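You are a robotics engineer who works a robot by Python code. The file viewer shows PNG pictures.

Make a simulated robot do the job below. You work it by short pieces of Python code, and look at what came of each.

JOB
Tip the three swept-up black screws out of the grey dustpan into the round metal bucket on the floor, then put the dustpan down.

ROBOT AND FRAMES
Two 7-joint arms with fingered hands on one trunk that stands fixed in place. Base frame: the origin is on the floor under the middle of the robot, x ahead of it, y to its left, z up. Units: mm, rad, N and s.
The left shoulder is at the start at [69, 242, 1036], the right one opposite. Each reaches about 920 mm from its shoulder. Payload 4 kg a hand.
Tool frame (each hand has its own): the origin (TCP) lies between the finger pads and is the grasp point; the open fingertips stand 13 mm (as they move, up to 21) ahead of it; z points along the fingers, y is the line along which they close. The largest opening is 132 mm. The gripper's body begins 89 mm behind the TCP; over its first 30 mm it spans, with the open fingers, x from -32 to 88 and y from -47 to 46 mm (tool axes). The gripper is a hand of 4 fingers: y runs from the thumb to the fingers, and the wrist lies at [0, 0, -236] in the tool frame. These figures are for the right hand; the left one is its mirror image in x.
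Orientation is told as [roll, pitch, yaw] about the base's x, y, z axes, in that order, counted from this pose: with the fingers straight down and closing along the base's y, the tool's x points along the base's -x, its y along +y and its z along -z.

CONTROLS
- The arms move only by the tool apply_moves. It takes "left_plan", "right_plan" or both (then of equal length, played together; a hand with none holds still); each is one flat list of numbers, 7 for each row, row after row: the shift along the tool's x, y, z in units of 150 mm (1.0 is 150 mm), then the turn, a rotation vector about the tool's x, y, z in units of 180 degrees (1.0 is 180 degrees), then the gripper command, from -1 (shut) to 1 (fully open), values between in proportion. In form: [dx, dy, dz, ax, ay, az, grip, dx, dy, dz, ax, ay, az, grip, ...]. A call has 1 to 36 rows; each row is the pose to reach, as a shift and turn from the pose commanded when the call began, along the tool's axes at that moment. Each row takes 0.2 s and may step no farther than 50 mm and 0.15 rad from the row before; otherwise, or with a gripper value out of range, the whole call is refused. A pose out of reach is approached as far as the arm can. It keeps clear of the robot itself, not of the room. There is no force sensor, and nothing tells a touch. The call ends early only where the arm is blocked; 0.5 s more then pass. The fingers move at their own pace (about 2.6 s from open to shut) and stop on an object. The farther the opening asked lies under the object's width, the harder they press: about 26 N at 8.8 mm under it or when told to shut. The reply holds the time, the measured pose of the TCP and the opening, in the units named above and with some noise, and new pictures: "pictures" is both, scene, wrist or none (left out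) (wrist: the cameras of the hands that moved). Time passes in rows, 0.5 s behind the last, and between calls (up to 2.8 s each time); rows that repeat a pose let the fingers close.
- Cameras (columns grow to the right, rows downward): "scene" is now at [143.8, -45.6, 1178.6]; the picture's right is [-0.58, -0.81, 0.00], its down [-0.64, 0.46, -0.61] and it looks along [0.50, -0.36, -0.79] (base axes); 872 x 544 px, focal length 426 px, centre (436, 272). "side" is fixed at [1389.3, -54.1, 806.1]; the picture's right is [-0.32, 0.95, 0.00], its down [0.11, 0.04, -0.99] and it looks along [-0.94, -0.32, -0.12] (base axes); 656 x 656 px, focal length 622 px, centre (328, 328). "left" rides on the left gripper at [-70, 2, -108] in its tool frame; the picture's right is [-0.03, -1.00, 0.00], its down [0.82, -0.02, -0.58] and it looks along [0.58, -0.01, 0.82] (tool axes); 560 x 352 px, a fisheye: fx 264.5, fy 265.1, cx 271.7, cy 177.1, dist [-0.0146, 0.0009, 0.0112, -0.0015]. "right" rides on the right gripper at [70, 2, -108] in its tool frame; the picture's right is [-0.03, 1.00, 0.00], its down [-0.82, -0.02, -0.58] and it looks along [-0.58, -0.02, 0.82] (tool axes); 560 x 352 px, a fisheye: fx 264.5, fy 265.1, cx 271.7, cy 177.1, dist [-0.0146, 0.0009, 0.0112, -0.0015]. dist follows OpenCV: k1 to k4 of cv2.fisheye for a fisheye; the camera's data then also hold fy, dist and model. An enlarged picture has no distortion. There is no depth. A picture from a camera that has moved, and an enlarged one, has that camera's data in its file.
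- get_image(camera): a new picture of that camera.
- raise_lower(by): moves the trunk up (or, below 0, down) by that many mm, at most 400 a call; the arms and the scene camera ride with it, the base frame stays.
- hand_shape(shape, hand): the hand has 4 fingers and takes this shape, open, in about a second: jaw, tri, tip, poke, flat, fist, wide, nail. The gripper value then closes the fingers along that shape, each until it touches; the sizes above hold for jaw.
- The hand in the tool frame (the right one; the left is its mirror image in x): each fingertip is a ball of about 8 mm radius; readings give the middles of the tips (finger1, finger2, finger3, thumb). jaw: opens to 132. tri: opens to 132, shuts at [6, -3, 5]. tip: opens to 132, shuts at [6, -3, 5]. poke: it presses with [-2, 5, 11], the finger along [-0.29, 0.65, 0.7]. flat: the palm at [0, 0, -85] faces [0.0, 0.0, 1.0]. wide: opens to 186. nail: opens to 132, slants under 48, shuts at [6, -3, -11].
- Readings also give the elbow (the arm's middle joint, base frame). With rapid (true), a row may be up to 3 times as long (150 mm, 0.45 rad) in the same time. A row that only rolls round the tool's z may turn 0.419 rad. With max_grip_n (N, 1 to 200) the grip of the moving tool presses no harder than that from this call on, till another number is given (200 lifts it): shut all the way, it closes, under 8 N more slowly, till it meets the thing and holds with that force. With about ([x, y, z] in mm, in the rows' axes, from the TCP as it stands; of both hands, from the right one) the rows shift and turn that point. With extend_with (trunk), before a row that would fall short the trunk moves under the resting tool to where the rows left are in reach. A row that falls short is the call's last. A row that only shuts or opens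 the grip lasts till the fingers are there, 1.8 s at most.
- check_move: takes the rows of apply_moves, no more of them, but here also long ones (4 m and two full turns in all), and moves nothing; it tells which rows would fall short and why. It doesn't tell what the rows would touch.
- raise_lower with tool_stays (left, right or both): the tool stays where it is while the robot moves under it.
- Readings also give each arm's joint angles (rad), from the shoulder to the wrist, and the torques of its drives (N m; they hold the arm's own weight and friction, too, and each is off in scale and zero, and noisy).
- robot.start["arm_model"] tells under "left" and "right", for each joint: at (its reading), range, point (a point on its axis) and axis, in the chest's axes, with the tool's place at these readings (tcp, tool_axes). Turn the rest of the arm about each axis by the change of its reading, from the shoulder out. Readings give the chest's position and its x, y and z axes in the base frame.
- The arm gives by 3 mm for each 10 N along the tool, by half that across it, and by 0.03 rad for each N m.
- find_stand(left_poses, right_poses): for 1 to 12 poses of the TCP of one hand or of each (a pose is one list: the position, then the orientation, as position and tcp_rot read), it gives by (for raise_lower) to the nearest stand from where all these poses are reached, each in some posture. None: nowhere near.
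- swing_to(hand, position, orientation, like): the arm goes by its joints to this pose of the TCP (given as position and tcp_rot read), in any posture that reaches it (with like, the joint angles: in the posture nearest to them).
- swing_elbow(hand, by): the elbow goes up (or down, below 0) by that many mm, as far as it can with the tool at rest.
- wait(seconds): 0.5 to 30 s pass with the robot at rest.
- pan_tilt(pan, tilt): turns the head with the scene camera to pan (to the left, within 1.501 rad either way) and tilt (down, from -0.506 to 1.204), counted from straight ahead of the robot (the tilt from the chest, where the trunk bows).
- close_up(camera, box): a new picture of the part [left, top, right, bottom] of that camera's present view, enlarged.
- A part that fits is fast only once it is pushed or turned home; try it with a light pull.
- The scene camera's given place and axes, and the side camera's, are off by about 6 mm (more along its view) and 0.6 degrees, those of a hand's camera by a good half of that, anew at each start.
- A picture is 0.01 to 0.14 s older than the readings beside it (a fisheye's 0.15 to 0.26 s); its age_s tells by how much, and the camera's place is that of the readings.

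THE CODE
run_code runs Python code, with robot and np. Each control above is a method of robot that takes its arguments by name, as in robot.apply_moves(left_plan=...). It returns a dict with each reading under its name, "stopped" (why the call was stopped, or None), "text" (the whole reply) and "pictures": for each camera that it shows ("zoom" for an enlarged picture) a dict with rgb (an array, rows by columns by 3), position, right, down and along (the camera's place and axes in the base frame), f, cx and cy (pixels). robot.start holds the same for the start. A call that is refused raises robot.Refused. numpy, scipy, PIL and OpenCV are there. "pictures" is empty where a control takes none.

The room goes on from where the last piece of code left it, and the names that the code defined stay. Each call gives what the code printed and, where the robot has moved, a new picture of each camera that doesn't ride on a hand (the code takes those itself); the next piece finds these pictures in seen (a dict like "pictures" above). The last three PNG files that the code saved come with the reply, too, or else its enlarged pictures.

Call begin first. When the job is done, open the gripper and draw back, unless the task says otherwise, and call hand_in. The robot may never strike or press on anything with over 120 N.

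Request:
begin()

```text
The code runs in /workdir/runs/start0.
clock: 0.0
left_position: [471.3, -1.3, 937.4]
left_tcp_rot: [0.0, 0.0, 0.0]
left_opening: 131.8
left_shape: jaw
left_fingertips: [[-17.6, 73.9, 5.5], [18.1, 74.3, 4.7], [18.0, -73.7, 5.7], [-18.0, -74.2, 5.0]]
left_joint angles: [1.747, 0.227, -1.152, 1.723, -1.518, 1.984, -0.066]
left_joint torques: [19.66, 1.2, 7.29, -0.64, -0.01, 0.05, -0.06]
left_elbow: [418.9, 294.2, 1040.7]
right_position: [342.2, -482.4, 928.2]
right_tcp_rot: [0.0, 0.001, 0.001]
right_opening: 132.0
right_shape: jaw
right_fingertips: [[17.2, 74.5, 4.8], [-18.8, 73.7, 4.8], [-18.3, -73.6, 5.2], [17.8, -73.8, 5.5]]
right_joint angles: [-0.548, 1.461, 1.21, 2.124, -1.386, 2.011, 2.07]
right_joint torques: [5.73, 12.36, 6.65, 0.2, 0.05, -0.03, 0.04]
right_elbow: [67.1, -596.5, 1023.7]
trunk travel left (down, up): [-265.0, 491.0]
chest position: [51.4, 0.1, 1037.2]
chest axes: [[0.9817, 0.0, -0.1904], [0.0, 1.0, 0.0001], [0.1904, -0.0001, 0.9817]]
head pan, tilt: [-0.62, 0.913]
at 0 s; pictures: scene, side
```

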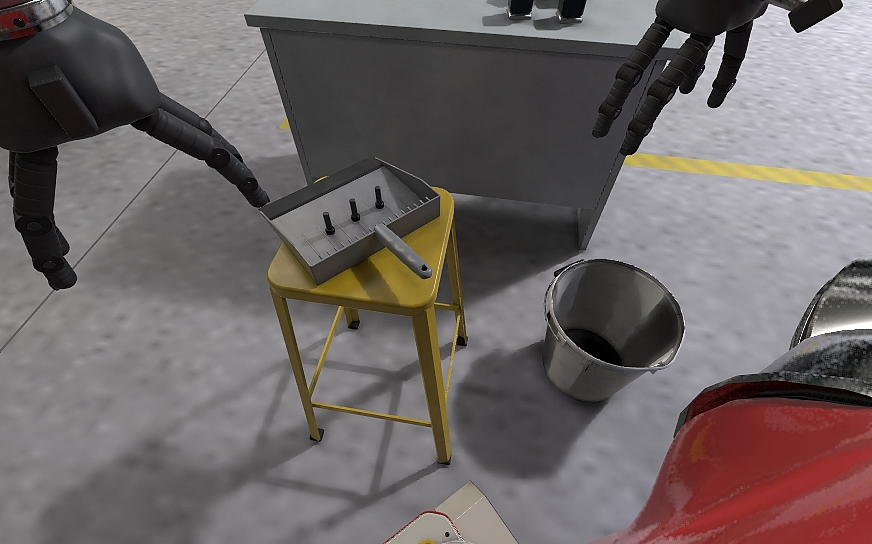

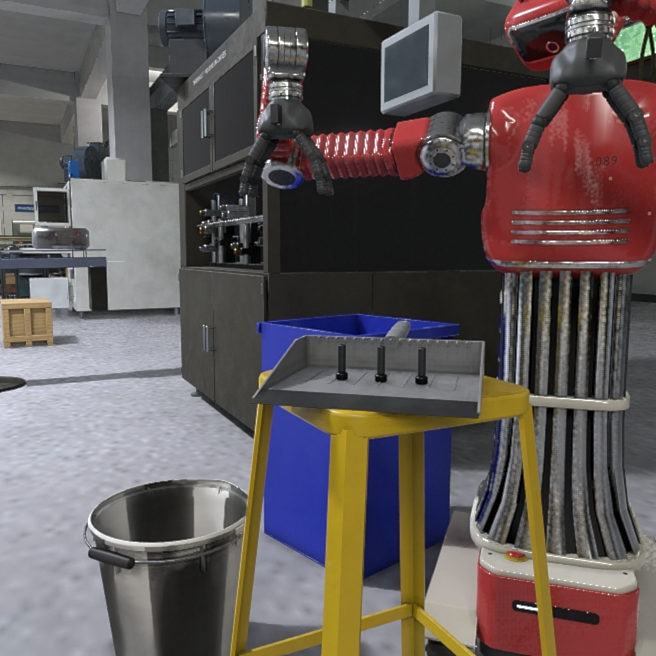

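```python
import json
from PIL import Image
print({k:(v if k not in ('pictures','text') else '') for k,v in robot.start.items()})
P0=robot.start['pictures']
for k,p in P0.items(): print(k,{a:b for a,b in p.items() if a!='rgb'})
z1=robot.close_up(camera='scene',box=[240,140,480,330])['pictures']['zoom']
z2=robot.close_up(camera='side',box=[240,290,540,450])['pictures']['zoom']
z3=robot.close_up(camera='scene',box=[510,230,720,420])['pictures']['zoom']
for z in (z1,z2,z3): print(z['rgb'].shape,{a:b for a,b in z.items() if a!='rgb'})
```

```text
{'stopped': None, 'text': '', 'clock': 0.0, 'left_position': [471.3, -1.3, 937.4], 'left_tcp_rot': [0.0, 0.0, 0.0], 'left_opening': 131.8, 'left_shape': 'jaw', 'left_fingertips': [[-17.6, 73.9, 5.5], [18.1, 74.3, 4.7], [18.0, -73.7, 5.7], [-18.0, -74.2, 5.0]], 'left_joint angles': [1.747, 0.227, -1.152, 1.723, -1.518, 1.984, -0.066], 'left_joint torques': [19.66, 1.2, 7.29, -0.64, -0.01, 0.05, -0.06], 'left_elbow': [418.9, 294.2, 1040.7], 'right_position': [342.2, -482.4, 928.2], 'right_tcp_rot': [0.0, 0.001, 0.001], 'right_opening': 132.0, 'right_shape': 'jaw', 'right_fingertips': [[17.2, 74.5, 4.8], [-18.8, 73.7, 4.8], [-18.3, -73.6, 5.2], [17.8, -73.8, 5.5]], 'right_joint angles': [-0.548, 1.461, 1.21, 2.124, -1.386, 2.011, 2.07], 'right_joint torques': [5.73, 12.36, 6.65, 0.2, 0.05, -0.03, 0.04], 'right_elbow': [67.1, -596.5, 1023.7], 'trunk travel left (down, up)': [-265.0, 491.0], 'chest position': [51.4, 0.1, 1037.2], 'chest axes': [[0.9817, 0.0, -0.1904], [0.0, 1.0, 0.0001], [0.1904, -0.0001, 0.9817]], 'head pan, tilt': [-0.62, 0.913], 'pictures': '', 'arm_model': {'left': {'at': [1.74742, 0.22637, -1.15209, 1.72229, -1.51896, 1.98374, -0.06667], 'range': [[-1.15192, 2.96706], [-0.40143, 2.56563], [-2.56563, 2.56563], [0.03491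, 2.51327], [-2.86234, 2.86234], [-2.00713, 2.00713], [-3.00197, 3.00197]], 'point': [[18.8, 170.5, 1.3], [18.8, 242.4, 1.3], [120.6, 266.3, 19.6], [362.0, 294.4, 75.7], [390.1, 201.6, 125.3], [386.5, -1.2, 215.3], [397.0, -1.2, 161.3]], 'axis': [[0.0, -1.0, 0.0001], [-0.1766, 0.0001, 0.9843], [-0.9592, -0.2245, -0.1721], [0.2512, -0.3963, -0.8831], [0.0162, 0.9139, -0.4055], [0.9795, 0.0669, 0.19], [-0.1904, 0.0, 0.9817]], 'slides': [False, False, False, False, False, False, False], 'tcp': [431.5, -1.2, -16.7], 'tool_axes': [[-0.9817, -0.0002, -0.1904], [-0.0002, 1.0, 0.0], [0.1904, 0.0, -0.9817]]}, 'right': {'at': [-0.54751, 1.46119, 1.20934, 2.12337, -1.38509, 2.01097, 2.07066], 'range': [[-1.15192, 2.96706], [-0.40143, 2.56563], [-2.56563, 2.56563], [0.03491, 2.51327], [-2.86234, 2.86234], [-2.00713, 2.00713], [-3.00197, 3.00197]], 'point': [[18.8, -170.4, 1.4], [18.8, -242.3, 1.4], [12.8, -347.8, -8.5], [22.9, -597.0, -12.8], [107.1, -579.3, 54.0], [262.1, -482.8, 180.2], [272.5, -482.9, 126.2]], 'axis': [[0.0, -1.0, 0.0001], [-0.8543, 0.0, 0.5198], [-0.0568, -0.994, -0.0933], [-0.6164, -0.0386, 0.7865], [0.6984, 0.4347, 0.5686], [-0.4714, 0.8772, -0.0917], [0.1898, -0.0006, -0.9818]], 'slides': [False, False, False, False, False, False, False], 'tcp': [307.0, -483.0, -51.8], 'tool_axes': [[-0.9818, -0.001, -0.1898], [-0.0008, 1.0, -0.0008], [0.1898, -0.0006, -0.9818]]}}}
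scene {'position': array([ 143.8,  -45.6, 1178.6]), 'right': array([-5.813e-01, -8.137e-01,  5.000e-04]), 'down': array([-0.6446,  0.4601, -0.6106]), 'along': array([ 0.4966, -0.3552, -0.7919]), 'f': 426.3, 'cx': 436.0, 'cy': 272.0, 'age_s': 0.05}
right {'position': array([ 273.4, -479.8, 1035.8]), 'right': array([0.0226, 0.9997, 0.001 ]), 'down': array([ 0.8165, -0.019 ,  0.577 ]), 'along': array([ 0.5768, -0.0121, -0.8168]), 'f': 264.5, 'cx': 271.7, 'cy': 177.1, 'fy': 265.1, 'dist': array([-0.0146,  0.0009,  0.0112, -0.0015]), 'model': 'fisheye', 'age_s': 0.18}
left {'position': array([ 5.4060e+02, -2.0000e-01,  1.0447e+03]), 'right': array([ 2.570e-02, -9.997e-01, -2.000e-04]), 'down': array([-0.8157, -0.0211,  0.5782]), 'along': array([-0.578 , -0.0148, -0.816 ]), 'f': 264.5, 'cx': 271.7, 'cy': 177.1, 'fy': 265.1, 'dist': array([-0.0146,  0.0009,  0.0112, -0.0015]), 'model': 'fisheye', 'age_s': 0.174}
side {'position': array([1389.3,  -54.1,  806.1]), 'right': array([-0.3228,  0.9465,  0.    ]), 'down': array([ 0.1124,  0.0383, -0.9929]), 'along': array([-0.9398, -0.3205, -0.1187]), 'f': 622.1, 'cx': 328.0, 'cy': 328.0, 'age_s': 0.102}
(544, 872, 3) {'position': array([ 143.8,  -45.6, 1178.6]), 'right': array([-5.813e-01, -8.137e-01,  5.000e-04]), 'down': array([-0.6446,  0.4601, -0.6106]), 'along': array([ 0.4966, -0.3552, -0.7919]), 'f': 1220.7, 'cx': 653.6, 'cy': 377.9, 'age_s': 0.05}
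(656, 656, 3) {'position': array([1389.3,  -54.1,  806.1]), 'right': array([-0.3228,  0.9465,  0.    ]), 'down': array([ 0.1124,  0.0383, -0.9929]), 'along': array([-0.9398, -0.3205, -0.1187]), 'f': 1360.4, 'cx': 192.4, 'cy': 236.2, 'age_s': 0.102}
(544, 872, 3) {'position': array([ 143.8,  -45.6, 1178.6]), 'right': array([-5.813e-01, -8.137e-01,  5.000e-04]), 'down': array([-0.6446,  0.4601, -0.6106]), 'along': array([ 0.4966, -0.3552, -0.7919]), 'f': 1220.7, 'cx': -76.5, 'cy': 120.3, 'age_s': 0.05}
at 0 s; pictures: 002_zoom.png, 003_zoom.png, 004_zoom.png
```

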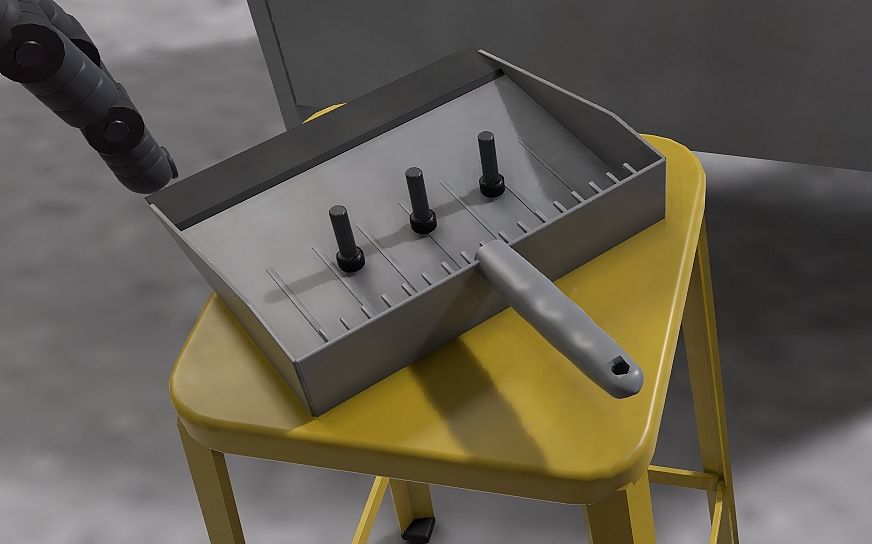

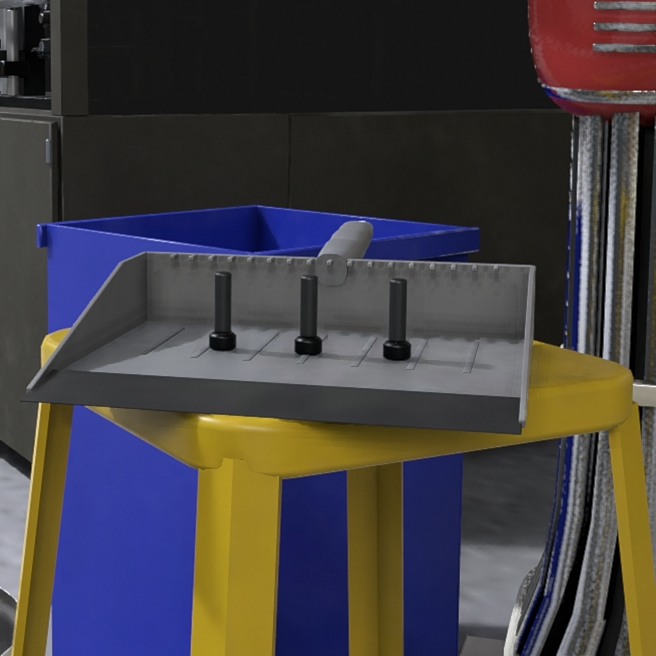

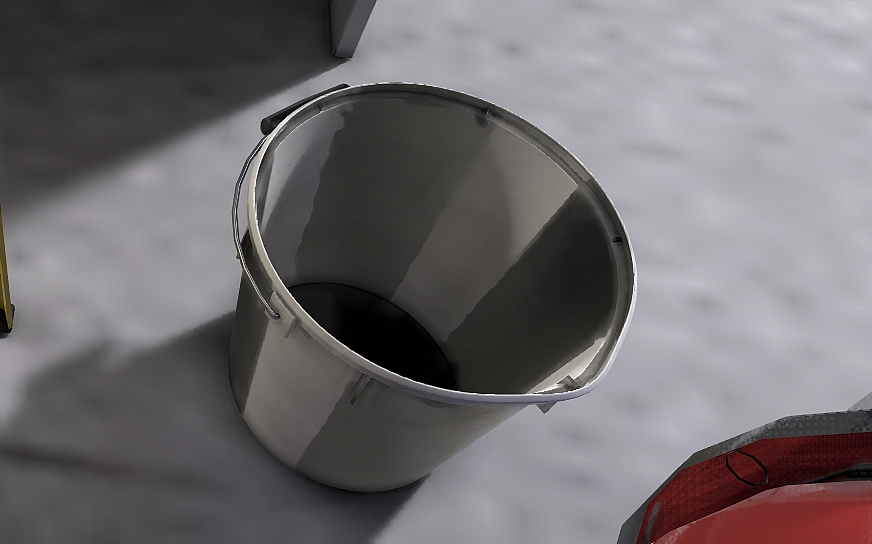

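```python
import cv2
from scipy.spatial.transform import Rotation as Rot
np.set_printoptions(precision=1,suppress=True,linewidth=150)
def ray(p,u,v):
    if p.get('model')=='fisheye':
        K=np.array([[p['f'],0,p['cx']],[0,p['fy'],p['cy']],[0,0,1.]])
        x,y=cv2.fisheye.undistortPoints(np.array([[[u,v]]],float),K,np.array(p['dist'],float))[0,0]
    else:
        x=(u-p['cx'])/p['f'];y=(v-p['cy'])/p['f']
    d=x*p['right']+y*p['down']+p['along']
    return np.array(p['position'],float),d/np.linalg.norm(d)
def tri(*obs):
    A=np.zeros((3,3));b=np.zeros(3);rs=[ray(*o) for o in obs]
    for o,d in rs:
        M=np.eye(3)-np.outer(d,d);A+=M;b+=M@o
    X=np.linalg.solve(A,b)
    return X,np.array([np.linalg.norm(np.cross(X-o,d)) for o,d in rs])
def onz(p,u,v,z):
    o,d=ray(p,u,v);return o+d*(z-o[2])/d[2]
def proj(p,X):
    X=np.array(X,float)-p['position'];c=np.array([X@p['right'],X@p['down'],X@p['along']])
    if p.get('model')=='fisheye':
        K=np.array([[p['f'],0,p['cx']],[0,p['fy'],p['cy']],[0,0,1.]])
        return cv2.fisheye.projectPoints(c.reshape(1,1,3),np.zeros(3),np.zeros(3),K,np.array(p['dist'],float))[0][0,0]
    return np.array([p['cx']+p['f']*c[0]/c[2],p['cy']+p['f']*c[1]/c[2]])
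for n,a,b in [('lipL',(147,198),(522,431)),('lipR',(479,48),(24,401)),('backL',(297,361),(535,266)),('backR',(665,158),(146,253)),('hend',(630,385),(362,225)),('hstart',(485,250),(331,265)),('s1',(338,210),(398,280)),('s2',(414,172),(309,277)),('s3',(486,135),(223,273)),('s1b',(351,262),(397,354)),('s3b',(492,187),(222,346))]:
    print(n,*tri((z1,*a),(z2,*b)))
z4=robot.close_up(camera='side',box=[70,450,276,656])['pictures']['zoom']
Image.fromarray(P0['right']['rgb']).save('r.png');Image.fromarray(P0['left']['rgb']).save('l.png');Image.fromarray(z4['rgb']).save('z4.png')
```

```text
lipL [ 774.7 -108.5  646.4] [1.8 1.8]
lipR [ 783.7 -352.1  644.4] [2.6 2.6]
backL [ 562.6 -121.3  692.3] [1.2 1.2]
backR [ 577.  -363.2  691.7] [0.6 0.6]
hend [ 447.3 -248.6  699.8] [0.3 0.3]
hstart [ 577.  -241.1  689.2] [0.1 0.1]
s1 [ 647.9 -187.5  693. ] [0.8 0.8]
s2 [ 650.6 -237.3  692.7] [0.8 0.8]
s3 [ 653.4 -287.3  693.1] [0.9 0.9]
s1b [ 648.  -186.9  651.2] [0.4 0.4]
s3b [ 654.6 -287.1  650.6] [0.6 0.6]
at 0 s; pictures: r.png, l.png, z4.png
```

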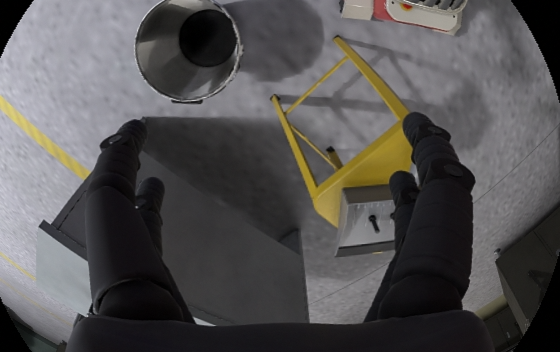

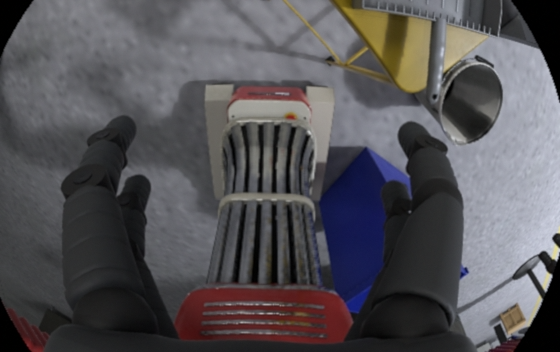

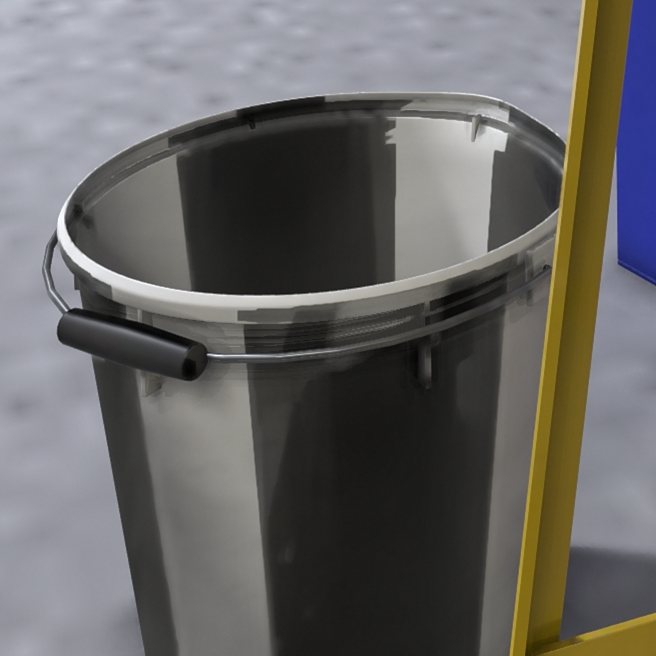

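```python
from scipy.optimize import least_squares
rimS=[(250,215),(262,152),(300,108),(380,84),(450,92),(520,118),(590,178),(625,235),(634,285),(480,399),(400,382),(330,342),(275,282)]
rimD=[(60,230),(90,178),(160,137),(250,108),(350,95),(90,272),(160,295),(240,302),(340,295),(440,272),(520,242)]
def res(q):
    r=[]
    for p,pts in ((z3,rimS),(z4,rimD)):
        th=np.linspace(0,2*np.pi,720)
        C=np.array([proj(p,[q[0]+q[3]*np.cos(t),q[1]+q[3]*np.sin(t),q[2]]) for t in th])
        for u in pts: r.append(np.min(np.linalg.norm(C-u,axis=1)))
    return r
s=least_squares(res,[250,-620,330,140],diff_step=1e-3);print(s.x,np.array(s.fun))
for u in [(232,385),(300,478),(370,490),(425,475),(262,440)]: print(onz(z3,*u,0))
print('bench corners', onz(P0['scene'],583,249,0))
za=robot.close_up(camera='scene',box=[360,205,450,295])['pictures']['zoom']
zb=robot.close_up(camera='side',box=[340,300,450,410])['pictures']['zoom']
zc=robot.close_up(camera='left',box=[380,0,520,140])['pictures']['zoom']
```

```text
[ 349.7 -735.9  295.1  159.1] [1.2 1.3 0.9 2.5 4.3 2.8 4.6 2.5 1.  2.6 2.7 2.  1.4 5.1 0.5 0.7 2.1 1.8 5.7 2.  1.2 3.5 6.7 5. ]
[ 411.5 -633.6    0. ]
[ 299.7 -617.9    0. ]
[ 250.9 -665.3    0. ]
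[ 229.5 -721.5    0. ]
[ 350.1 -615.7    0. ]
bench corners [  657.8 -1071.7     0. ]
at 0 s; pictures: 006_zoom.png, 007_zoom.png, 008_zoom.png
```

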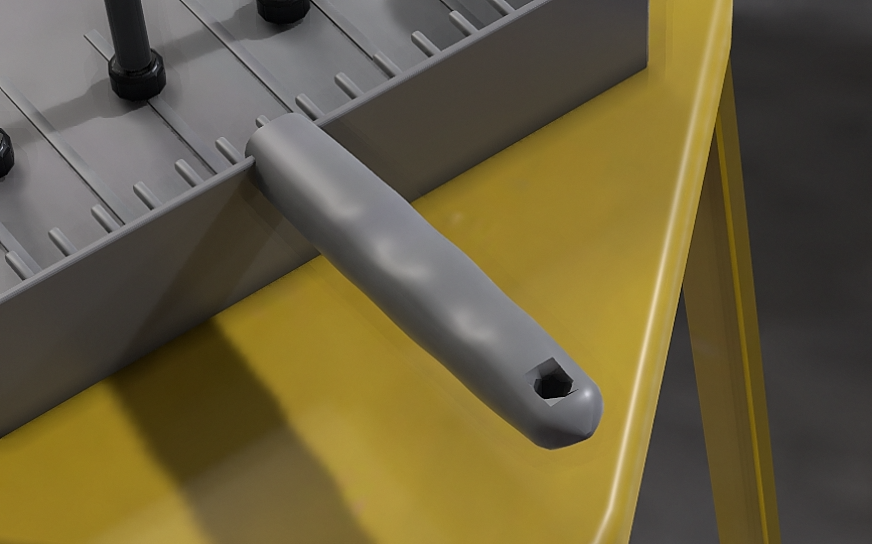

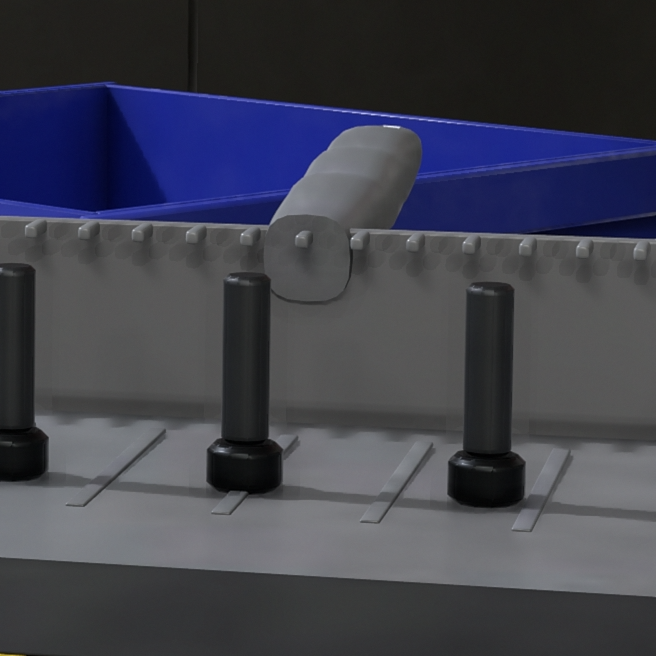

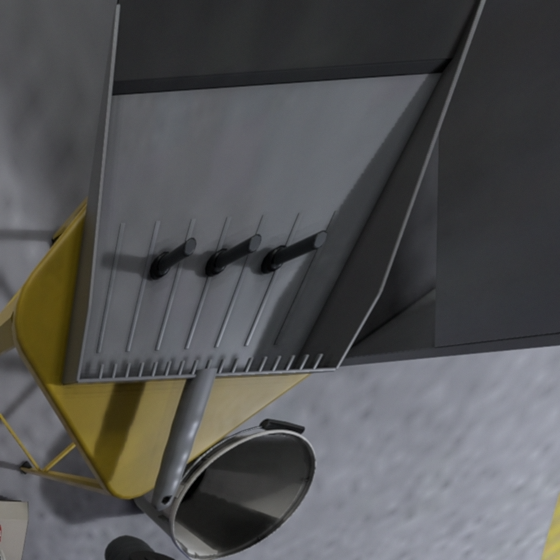

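```python
r=robot.pan_tilt(pan=-1.4,tilt=1.0);pa=r['pictures']['scene'];Image.fromarray(pa['rgb']).save('a.png')
r=robot.pan_tilt(pan=-0.7,tilt=0.5);pb=r['pictures']['scene'];Image.fromarray(pb['rgb']).save('b.png')
r=robot.pan_tilt(pan=-0.62,tilt=0.913)
for p in (pa,pb): print({a:b for a,b in p.items() if a!='rgb'})
```

```text
{'position': array([  92.4,  -71.7, 1172. ]), 'right': array([-1. , -0.2,  0. ]), 'down': array([-0.1,  0.8, -0.5]), 'along': array([ 0.1, -0.5, -0.8]), 'f': 426.3, 'cx': 436.0, 'cy': 272.0, 'age_s': 0.032}
{'position': array([ 153.7,  -61.9, 1215.2]), 'right': array([-0.6, -0.8,  0. ]), 'down': array([-0.4,  0.3, -0.9]), 'along': array([ 0.7, -0.6, -0.5]), 'f': 426.3, 'cx': 436.0, 'cy': 272.0, 'age_s': 0.032}
at 4 s; pictures: scene, side, a.png, b.png
```

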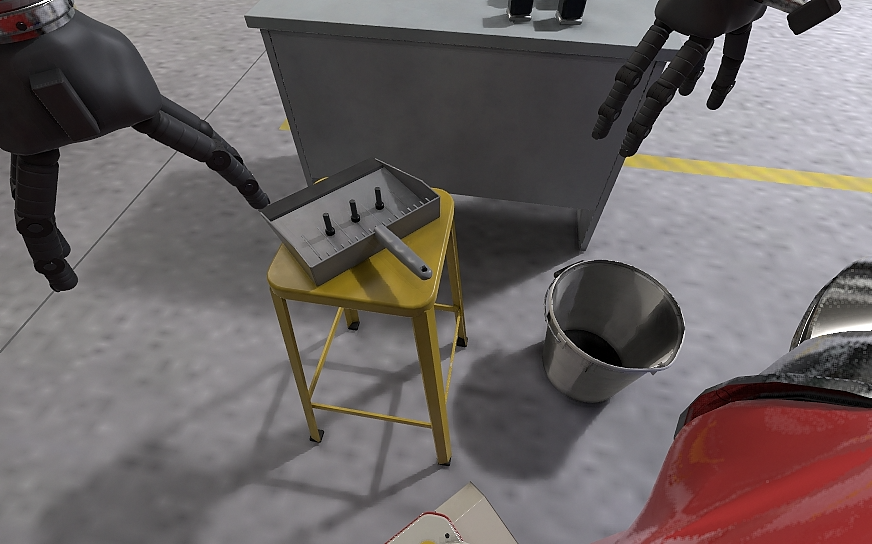

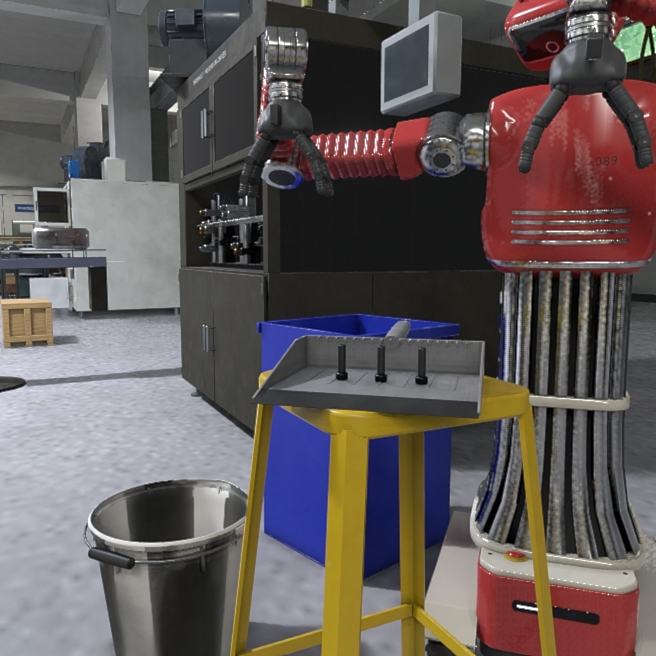

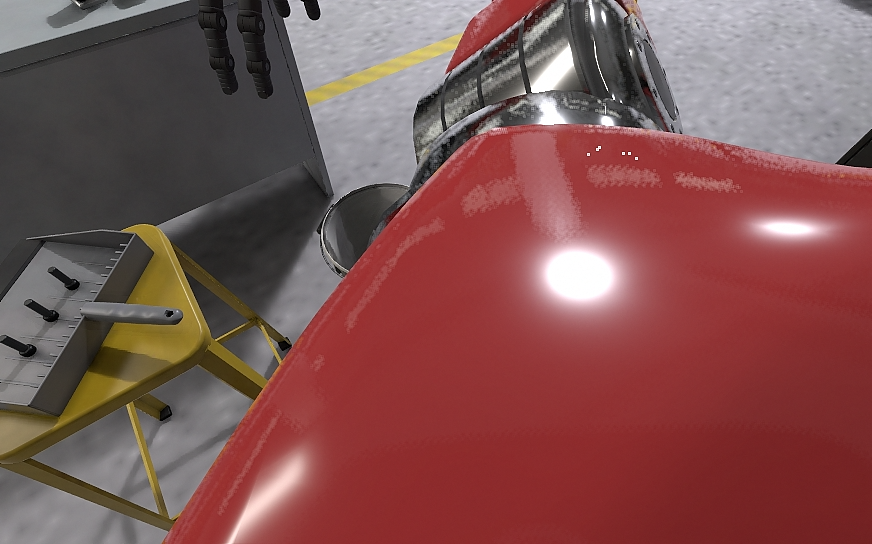

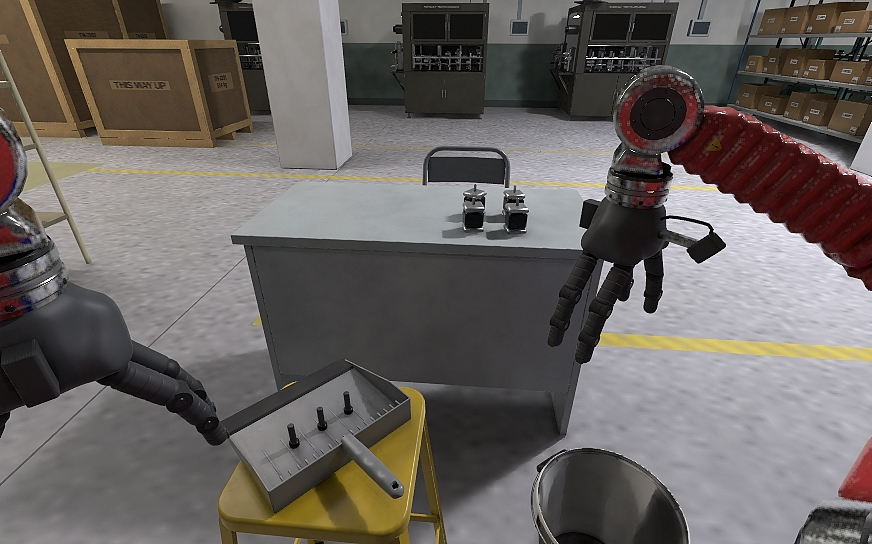

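```python
S=P0['scene'];D=P0['side']
print('desk TL',tri((S,245,15),(pb,231,236)))
for z in (700,750,800):
    print(z,onz(S,245,15,z),onz(S,640,46,z),onz(S,690,50,z),onz(pb,231,236,z),onz(pb,580,250,z))
for z in (0,600,650,700,750,800): print(z,proj(S,[657.8,-1071.7,z]),proj(pb,[657.8,-1071.7,z]))
print('stool',[onz(z1,*u,642) for u in [(172,385),(620,485),(700,155),(330,105)]])
print('feet',[onz(S,*u,0) for u in [(316,440),(444,463),(462,346),(353,328)]])
print('bin floor',onz(D,368,577,0),onz(D,265,535,0),onz(D,447,540,0), onz(P0['left'],367,147,0))
for u in [(258,323),(459,325),(355,315),(360,340)]: print([onz(D,*u,z) for z in (600,620,640)])
```

```text
desk TL (array([1406.9, -339.5,  712. ]), array([1.7, 1.7]))
700 [1436.9 -348.1  700. ] [  716.7 -1056.6   700. ] [  634.8 -1136.6   700. ] [1439. -345.  700.] [  715.2 -1058.2   700. ]
750 [1301.8 -316.5  750. ] [ 656.8 -951.   750. ] [  583.5 -1022.6   750. ] [1314.3 -317.5  750. ] [ 660.7 -961.5  750. ]
800 [1166.7 -284.9  800. ] [ 597.  -845.4  800. ] [ 532.2 -908.6  800. ] [1189.5 -290.   800. ] [ 606.2 -864.8  800. ]
0 [583. 249.] [564.  434.9]
600 [647.9  94. ] [594.7 287.4]
650 [656.   74.7] [597.9 271.8]
700 [664.7  53.8] [601.3 255.6]
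750 [674.2  31.2] [604.8 238.8]
800 [684.5   6.7] [608.5 221.2]
stool [array([630.9, -66.8, 642. ]), array([ 433.2, -231.2,  642. ]), array([ 610.9, -416.4,  642. ]), array([ 794.4, -244. ,  642. ])]
feet [array([607.4,  17.4,   0. ]), array([ 361.6, -227.4,    0. ]), array([ 602.3, -472.2,    0. ]), array([ 853.4, -229.8,    0. ])]
bin floor [ -40.7 -435.7    0. ] [-171.8 -778.6    0. ] [-309.5 -277.     0. ] [ -15.  -462.2    0. ]
[array([-294.2, -849.5,  600. ]), array([-130.8, -772.3,  620. ]), array([  32.6, -695.1,  640. ])]
[array([-435. , -273.7,  600. ]), array([-258. , -252.4,  620. ]), array([ -81. , -231.1,  640. ])]
[array([-622.6, -643.7,  600. ]), array([-427.3, -586.5,  620. ]), array([-232.1, -529.3,  640. ])]
[array([ -37.4, -459.4,  600. ]), array([ 101.1, -420. ,  620. ]), array([ 239.5, -380.7,  640. ])]
at 4 s; pictures: none, as the robot has not moved
```

```python
R0=np.diag([-1.,1,-1])
def Rof(rpy): return Rot.from_euler('xyz',rpy).as_matrix()@R0
def rpyof(R): return Rot.from_matrix(R@R0.T).as_euler('xyz')
st=dict(robot.start); G={'left':1.0,'right':1.0}
def upd(r):
    for k,v in r.items():
        if k not in ('pictures','text'): st[k]=v
    if r.get('stopped'): print('STOPPED',r['stopped'])
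    return r
def pose(h): return np.array(st[h+'_position'],float),Rof(st[h+'_tcp_rot'])
def show(h='right'):
    print(h,st[h+'_position'],np.degrees(st[h+'_tcp_rot']),'open',st[h+'_opening'],'q',st[h+'_joint angles'],'elbow',st[h+'_elbow'],'chest',st['chest position'],st['trunk travel left (down, up)'])
def rows_for(h,poses,g=None):
    p0,Ra=pose(h);g=G[h] if g is None else g;rows=[]
    for p,R in poses:
        rows+=list(Ra.T@(np.array(p)-p0)/150)+list(Rot.from_matrix(Ra.T@R).as_rotvec()/np.pi)+[g]
    return [float(x) for x in rows]
def line(p0,Ra,p1,Rb,step=25,rstep=0.07,smooth=True):
    rv=Rot.from_matrix(Ra.T@Rb).as_rotvec();p0=np.array(p0,float);p1=np.array(p1,float)
    n=max(np.linalg.norm(p1-p0)/step,np.linalg.norm(rv)/rstep)
    n=int(np.ceil(n*(1.57 if smooth else 1)));n=max(n,2)
    ts=np.arange(1,n+1)/n
    if smooth: ts=(1-np.cos(np.pi*ts))/2
    return [(p0+(p1-p0)*t,Ra@Rot.from_rotvec(rv*t).as_matrix()) for t in ts]
def run(h,poses,g=None,pics=None,**kw):
    if g is not None: G[h]=g
    assert len(poses)<=36,len(poses)
    a={h+'_plan':rows_for(h,poses)}
    if pics:a['pictures']=pics
    return upd(robot.apply_moves(**a,**kw))
def goto(h,p,rpy=None,step=25,rstep=0.07,g=None,pics=None,**kw):
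    p0,Ra=pose(h);Rb=Ra if rpy is None else Rof(rpy)
    return run(h,line(p0,Ra,p,Rb,step,rstep),g,pics,**kw)
LIP=np.array([-251.,0,45]);B=np.array([350.,-736,295])
def pour(th,psi,back=30,h=25):
    R=Rof([0,np.radians(th),np.radians(psi)]);d=np.array([np.cos(np.radians(psi)),np.sin(np.radians(psi)),0])
    return B+[0,0,h]-back*d-R@LIP,R
for psi in (-40,-20,0,20,40):
    ps=[list(map(float,list(p)+list(rpyof(R)))) for p,R in [pour(t,psi) for t in (5,20,40,60,70)]]
    r=robot.find_stand(right_poses=ps);print(psi,np.array(ps[0][:3]),np.array(ps[-1][:3]),r['text'])
```

```text
-40 [ 138.5 -558.5  386.7] [ 293.6 -688.7  571.3] by: None
-20 [  90.5 -641.6  386.7] [ 280.9 -710.8  571.3] by: None
0 [  73.9 -736.   386.7] [ 276.4 -736.   571.3] by: -200.0
20 [  90.5 -830.4  386.7] [ 280.9 -761.2  571.3] by: -200.0
40 [ 138.5 -913.5  386.7] [ 293.6 -783.3  571.3] by: None
at 4 s; pictures: scene, side
```

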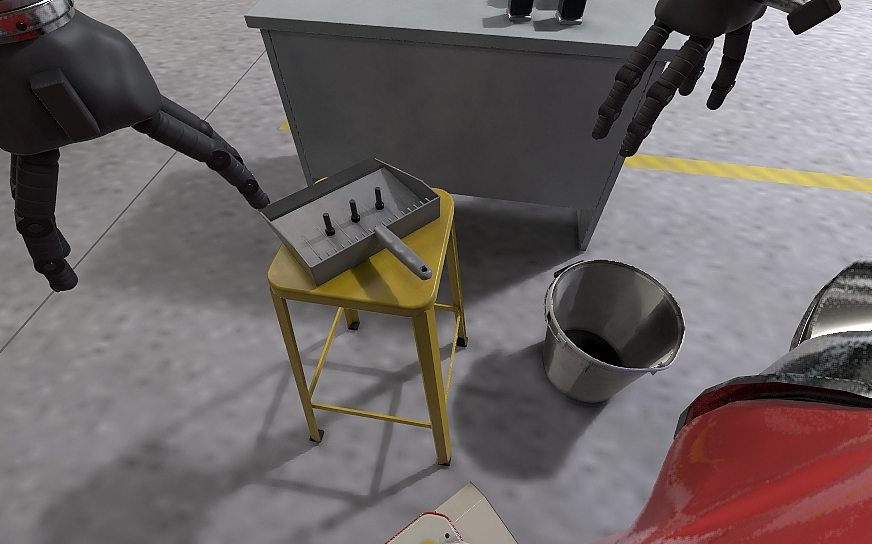

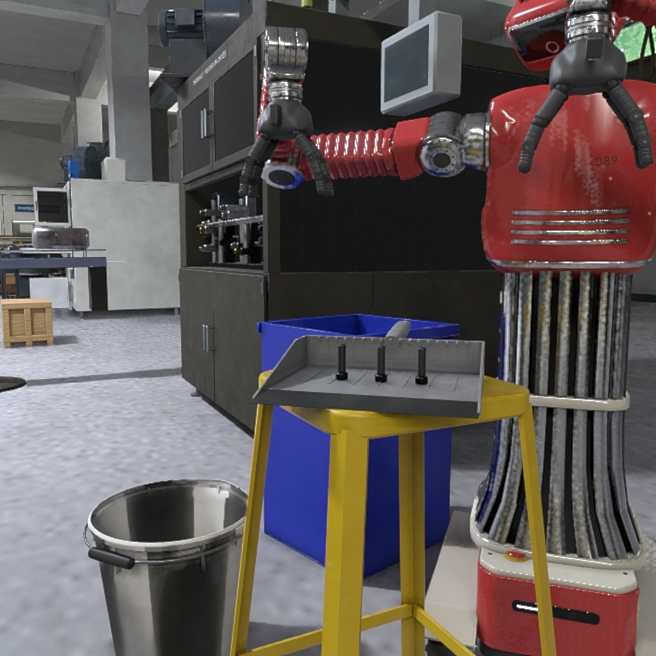

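```python
goto('left',[440,240,945],step=40);show('left')
r=upd(robot.raise_lower(by=-200));print(r['text'])
```

```text
left [439.8, 240.8, 946.2] [0.  0.1 0. ] open 131.8 q [1.965, 0.96, -1.351, 2.075, -1.272, 1.848, -0.401] elbow [291.0, 514.0, 1087.6] chest [50.5, 0.2, 1036.8] [-265.0, 491.0]
clock: 10.4
left_position: [440.1, 240.8, 747.2]
left_tcp_rot: [-0.001, -0.002, 0.0]
left_opening: 131.8
left_shape: jaw
left_fingertips: [[-17.6, 73.9, 5.5], [18.1, 74.3, 4.7], [18.0, -73.7, 5.7], [-18.0, -74.2, 5.0]]
left_joint angles: [1.991, 0.977, -0.963, 2.288, -1.203, 2.004, -0.188]
left_joint torques: [13.06, 1.1, 5.35, -2.62, -0.08, 0.11, -0.17]
left_elbow: [354.6, 522.2, 839.5]
right_position: [342.5, -482.6, 726.6]
right_tcp_rot: [-0.005, -0.001, -0.001]
right_opening: 132.0
right_shape: jaw
right_fingertips: [[17.2, 74.5, 4.8], [-18.8, 73.7, 4.8], [-18.3, -73.6, 5.2], [17.8, -73.8, 5.5]]
right_joint angles: [-0.808, 1.292, 1.806, 2.274, -1.286, 2.011, 2.047]
right_joint torques: [1.82, 6.0, 5.82, -0.6, -0.06, -0.12, 0.04]
right_elbow: [68.9, -592.5, 819.4]
trunk travel left (down, up): [-65.0, 691.0]
chest position: [118.5, 0.7, 838.5]
chest axes: [[0.8895, 0.0, -0.457], [0.0, 1.0, 0.0], [0.457, 0.0, 0.8895]]
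head pan, tilt: [-0.62, 0.911]
at 10 s; pictures: scene, side
```

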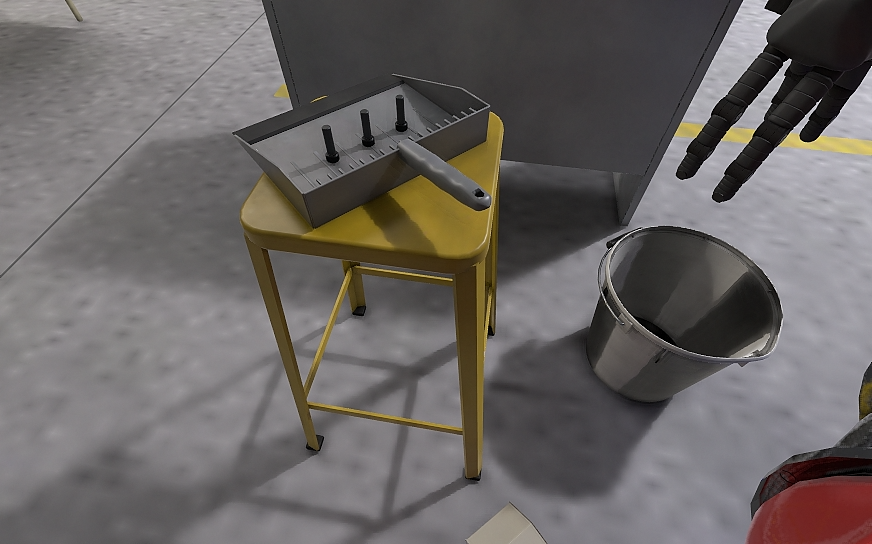

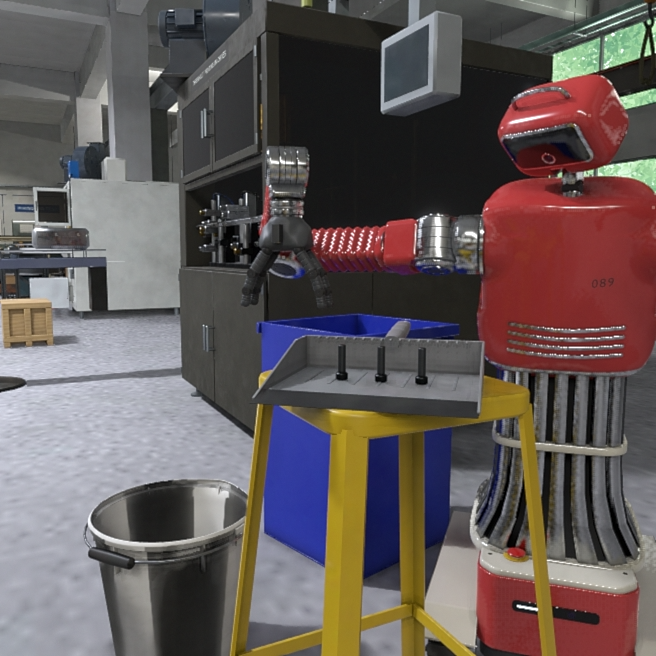

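```python
S2=seen['scene']
for psi in (0,10,20):
    ps=[([200,-736,620],Rof([0,0,np.radians(psi)]))]+[pour(t,psi) for t in (0,10,20,30,40,50,60,70,80)]
    r=robot.check_move(right_plan=rows_for('right',ps));print(psi,r['text'])
ps=[([400,-400,780],Rof([0,0,0.058])),([528,-244,780],Rof([0,0,0.058])),([528,-244,690],Rof([0,0,0.058]))]
print(robot.check_move(right_plan=rows_for('right',ps))['text'])
z5=robot.close_up(camera='scene',box=[570,210,810,410])['pictures']['zoom']
z6=robot.close_up(camera='scene',box=[220,60,520,250])['pictures']['zoom']
def circ(p,c,rad,n=60): return np.array([proj(p,[c[0]+rad*np.cos(t),c[1]+rad*np.sin(t),c[2]]) for t in np.linspace(0,2*np.pi,n)])
im=z5['rgb'].copy()
for u in circ(z5,B,159): cv2.circle(im,tuple(int(x) for x in u),2,(255,0,0),-1)
Image.fromarray(im).save('a.png');Image.fromarray(z6['rgb']).save('b.png')
```

```text
0 right hand would fall short: row 8, 9, 10 (row 8: joint 1, 6 at its end (1 is at the shoulder); short by 34.0 mm and 0.14 rad; another posture of the arm reaches the last pose; with extend_with the robot looks for a place from which the rows are in reach)
right fingertips at the last pose, as now bent (base frame): [[312.0, -662.0, 593.0], [318.0, -662.0, 557.0], [318.0, -810.0, 557.0], [312.0, -810.0, 592.0]]
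10 right hand would fall short: row 8, 9, 10 (row 8: joint 1, 6 at its end (1 is at the shoulder); short by 18.0 mm and 0.07 rad; another posture of the arm reaches the last pose; with extend_with the robot looks for a place from which the rows are in reach)
right fingertips at the last pose, as now bent (base frame): [[300.0, -669.0, 593.0], [306.0, -668.0, 557.0], [332.0, -814.0, 557.0], [326.0, -815.0, 592.0]]
20 every row is in reach
right fingertips at the last pose, as now bent (base frame): [[289.0, -679.0, 593.0], [295.0, -677.0, 557.0], [346.0, -816.0, 557.0], [340.0, -818.0, 592.0]]
right hand would fall short: row 1, 2 (row 1: joint 1, 6 at its end (1 is at the shoulder); short by 39.0 mm and 0.017 rad; another posture of the arm reaches the last pose; with extend_with the robot looks for a place from which the rows are in reach)
right fingertips at the last pose, as now bent (base frame): [[504.0, -171.0, 688.0], [540.0, -169.0, 688.0], [549.0, -317.0, 687.0], [513.0, -319.0, 687.0]]
at 10 s; pictures: scene, side, a.png, b.png
```

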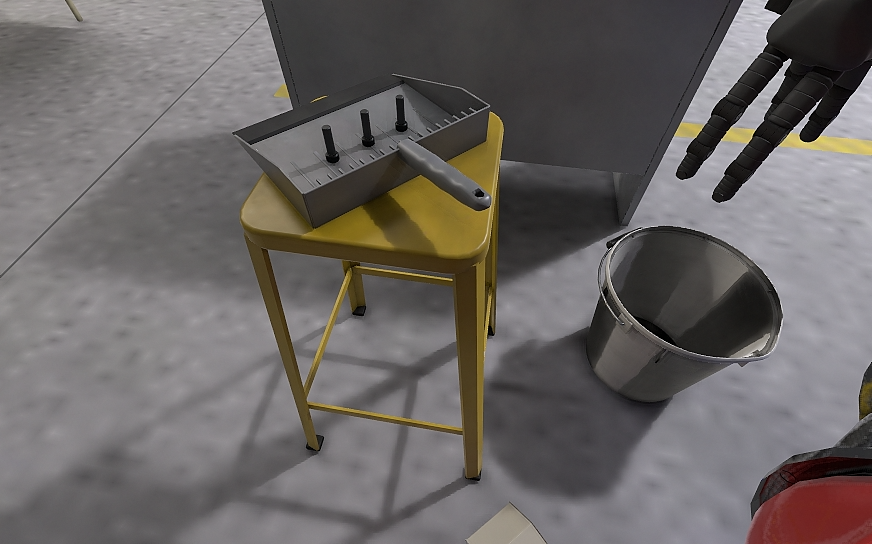

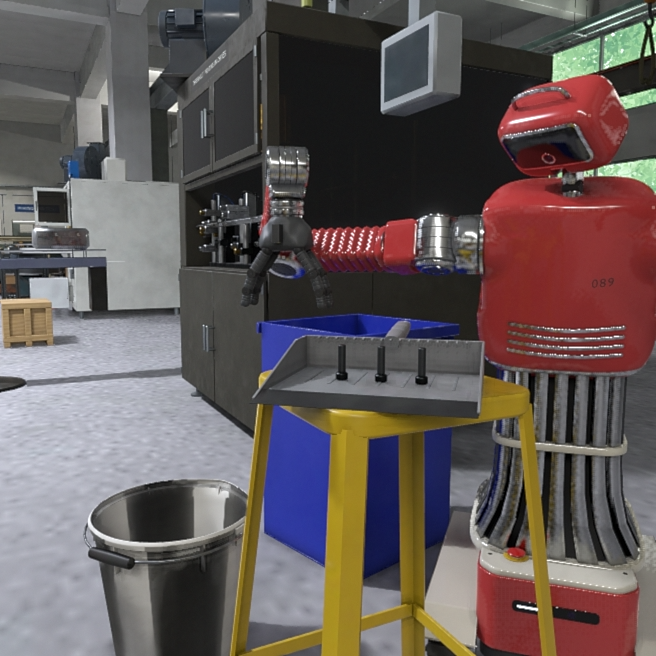

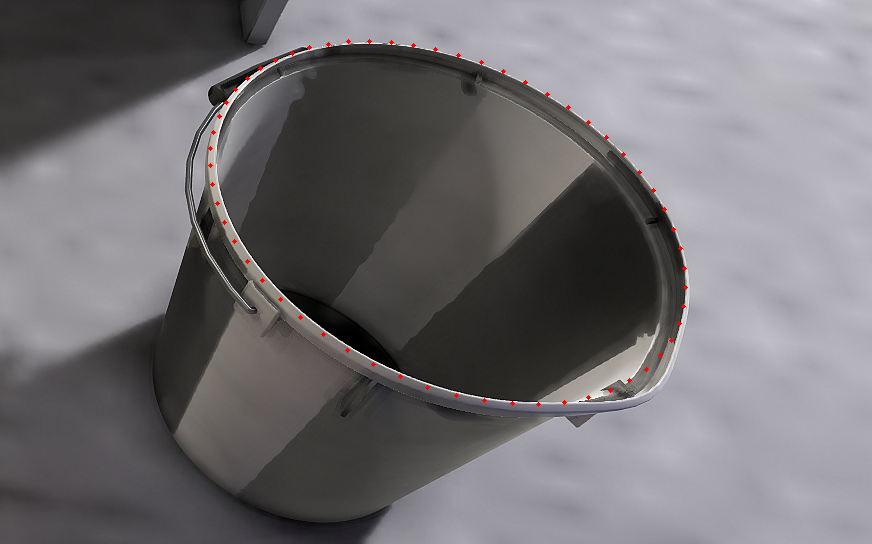

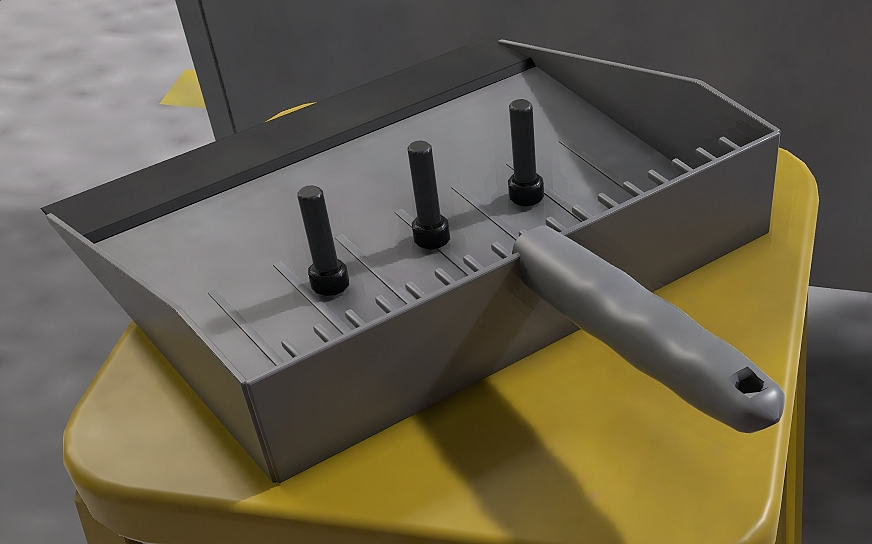

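```python
r=upd(robot.raise_lower(by=170));show()
Rg=[0,0,0.058]
ps=[([528,-244,800],Rof(Rg)),([528,-244,690],Rof(Rg))]
print(robot.check_move(right_plan=rows_for('right',ps))['text'])
r=goto('right',[526,-244,790],Rg,step=35,g=0.0,pics='wrist');show()
W1=r['pictures']['right'];Image.fromarray(W1['rgb']).resize((1120,704),Image.LANCZOS).save('a.png')
```

```text
right [341.8, -482.2, 895.2] [-0.2 -0.1 -0.1] open 132.0 q [-0.663, 1.442, 1.365, 2.147, -1.374, 2.009, 2.07] elbow [70.8, -598.0, 988.1] chest [59.2, -0.5, 1005.7] [-235.0, 521.0]
every row is in reach
right fingertips at the last pose, as now bent (base frame): [[505.0, -171.0, 688.0], [541.0, -169.0, 688.0], [550.0, -317.0, 688.0], [514.0, -319.0, 688.0]]
right [525.6, -244.6, 792.6] [0.1 0.1 3.3] open 66.4 q [-0.862, 2.321, 1.012, 1.892, -1.314, 1.293, 2.457] elbow [313.8, -483.1, 1114.4] chest [58.0, -0.1, 1009.5] [-235.0, 521.0]
at 17 s; pictures: scene, side, a.png
```

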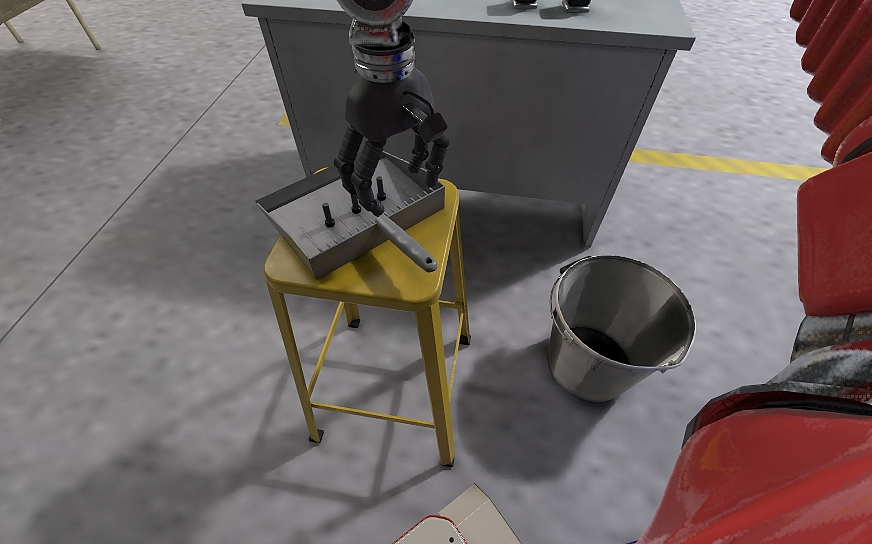

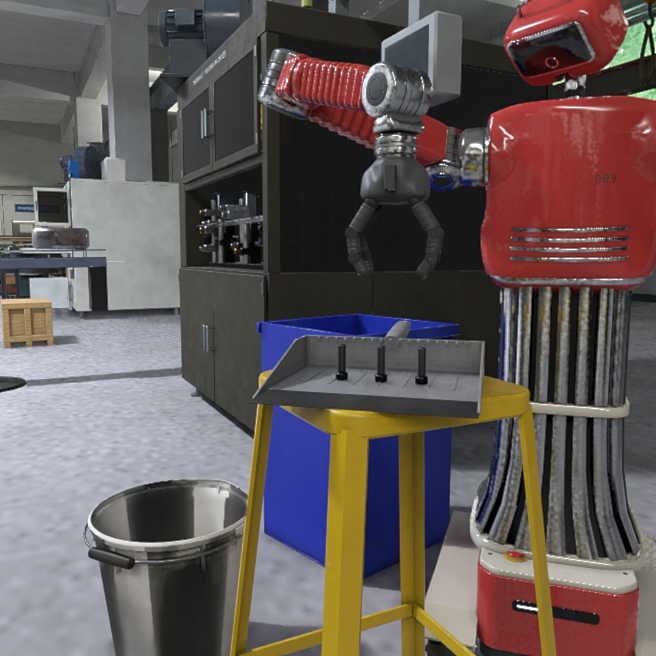

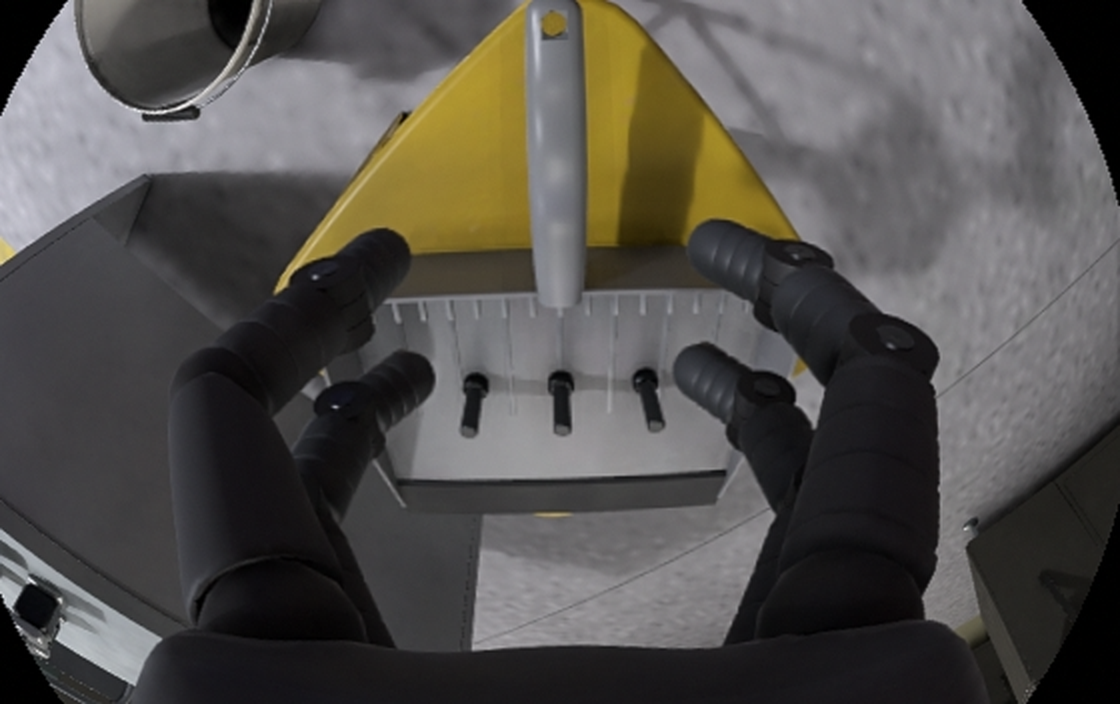

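```python
h=lambda u,v:((u+.5)/2-.5,(v+.5)/2-.5)
print('hole',tri((W1,*h(553,23)),(z6,749,381),(za,553,385)))
print('s2 top',tri((W1,*h(563,428)),(z2,309,277)), tri((W1,*h(563,428)),(z6,420,147)))
print('root top',tri((W1,*h(559,305)),(zb,308,216)))
print('root centre',tri((z6,525,247),(zb,308,259)))
for a,b,z in [((527,80),(584,80),696),((529,180),(587,180),692),((535,270),(585,270),688)]:
    A=onz(W1,*h(*a),z);Bq=onz(W1,*h(*b),z);print((A+Bq)/2,np.linalg.norm(A-Bq))
print(onz(W1,*h(400,298),692),onz(W1,*h(715,289),692),onz(W1,*h(407,511),644),onz(W1,*h(717,504),644))
print(st['right_fingertips'])
p,R=pose('right')
for f in st['right_fingertips']: print(proj(W1,p+R@f)*2, proj(seen['side'],p+R@f))
zs=robot.close_up(camera='side',box=[310,200,480,420])['pictures']['zoom']
for f in st['right_fingertips']: print(proj(zs,p+R@f))
```

```text
hole (array([ 454.1, -244.9,  708.5]), array([3.2, 1.1, 2.1]))
s2 top (array([ 655.7, -231.8,  692.8]), array([3.5, 3.5])) (array([ 641.1, -230.9,  702.8]), array([3.3, 3.3]))
root top (array([ 577.7, -237.5,  695.8]), array([3., 3.]))
root centre (array([ 578.2, -240.6,  686.5]), array([0.4, 0.4]))
[ 478.2 -240.3  696. ] 21.413676112133675
[ 520.  -237.5  692. ] 23.634173792774273
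[ 563.2 -234.6  688. ] 22.46892686038048
[ 577.1 -308.3  692. ] [ 567.2 -162.1  692. ] [ 798.9 -344.7  644. ] [784.4 -93.7 644. ]
[[18.0, 40.8, 5.4], [-17.9, 41.5, 5.7], [-17.2, -41.7, 4.6], [18.1, -41.9, 4.9]]
[704.9 241. ] [428.7 267. ]
[690.  361.1] [426.2 267.8]
[389.3 367.2] [366.4 266.7]
[363.9 249.8] [371.4 266.4]
[428.4 199.7]
[421.1 202.1]
[242.8 199. ]
[257.5 198. ]
at 17 s; pictures: 033_zoom.png
```

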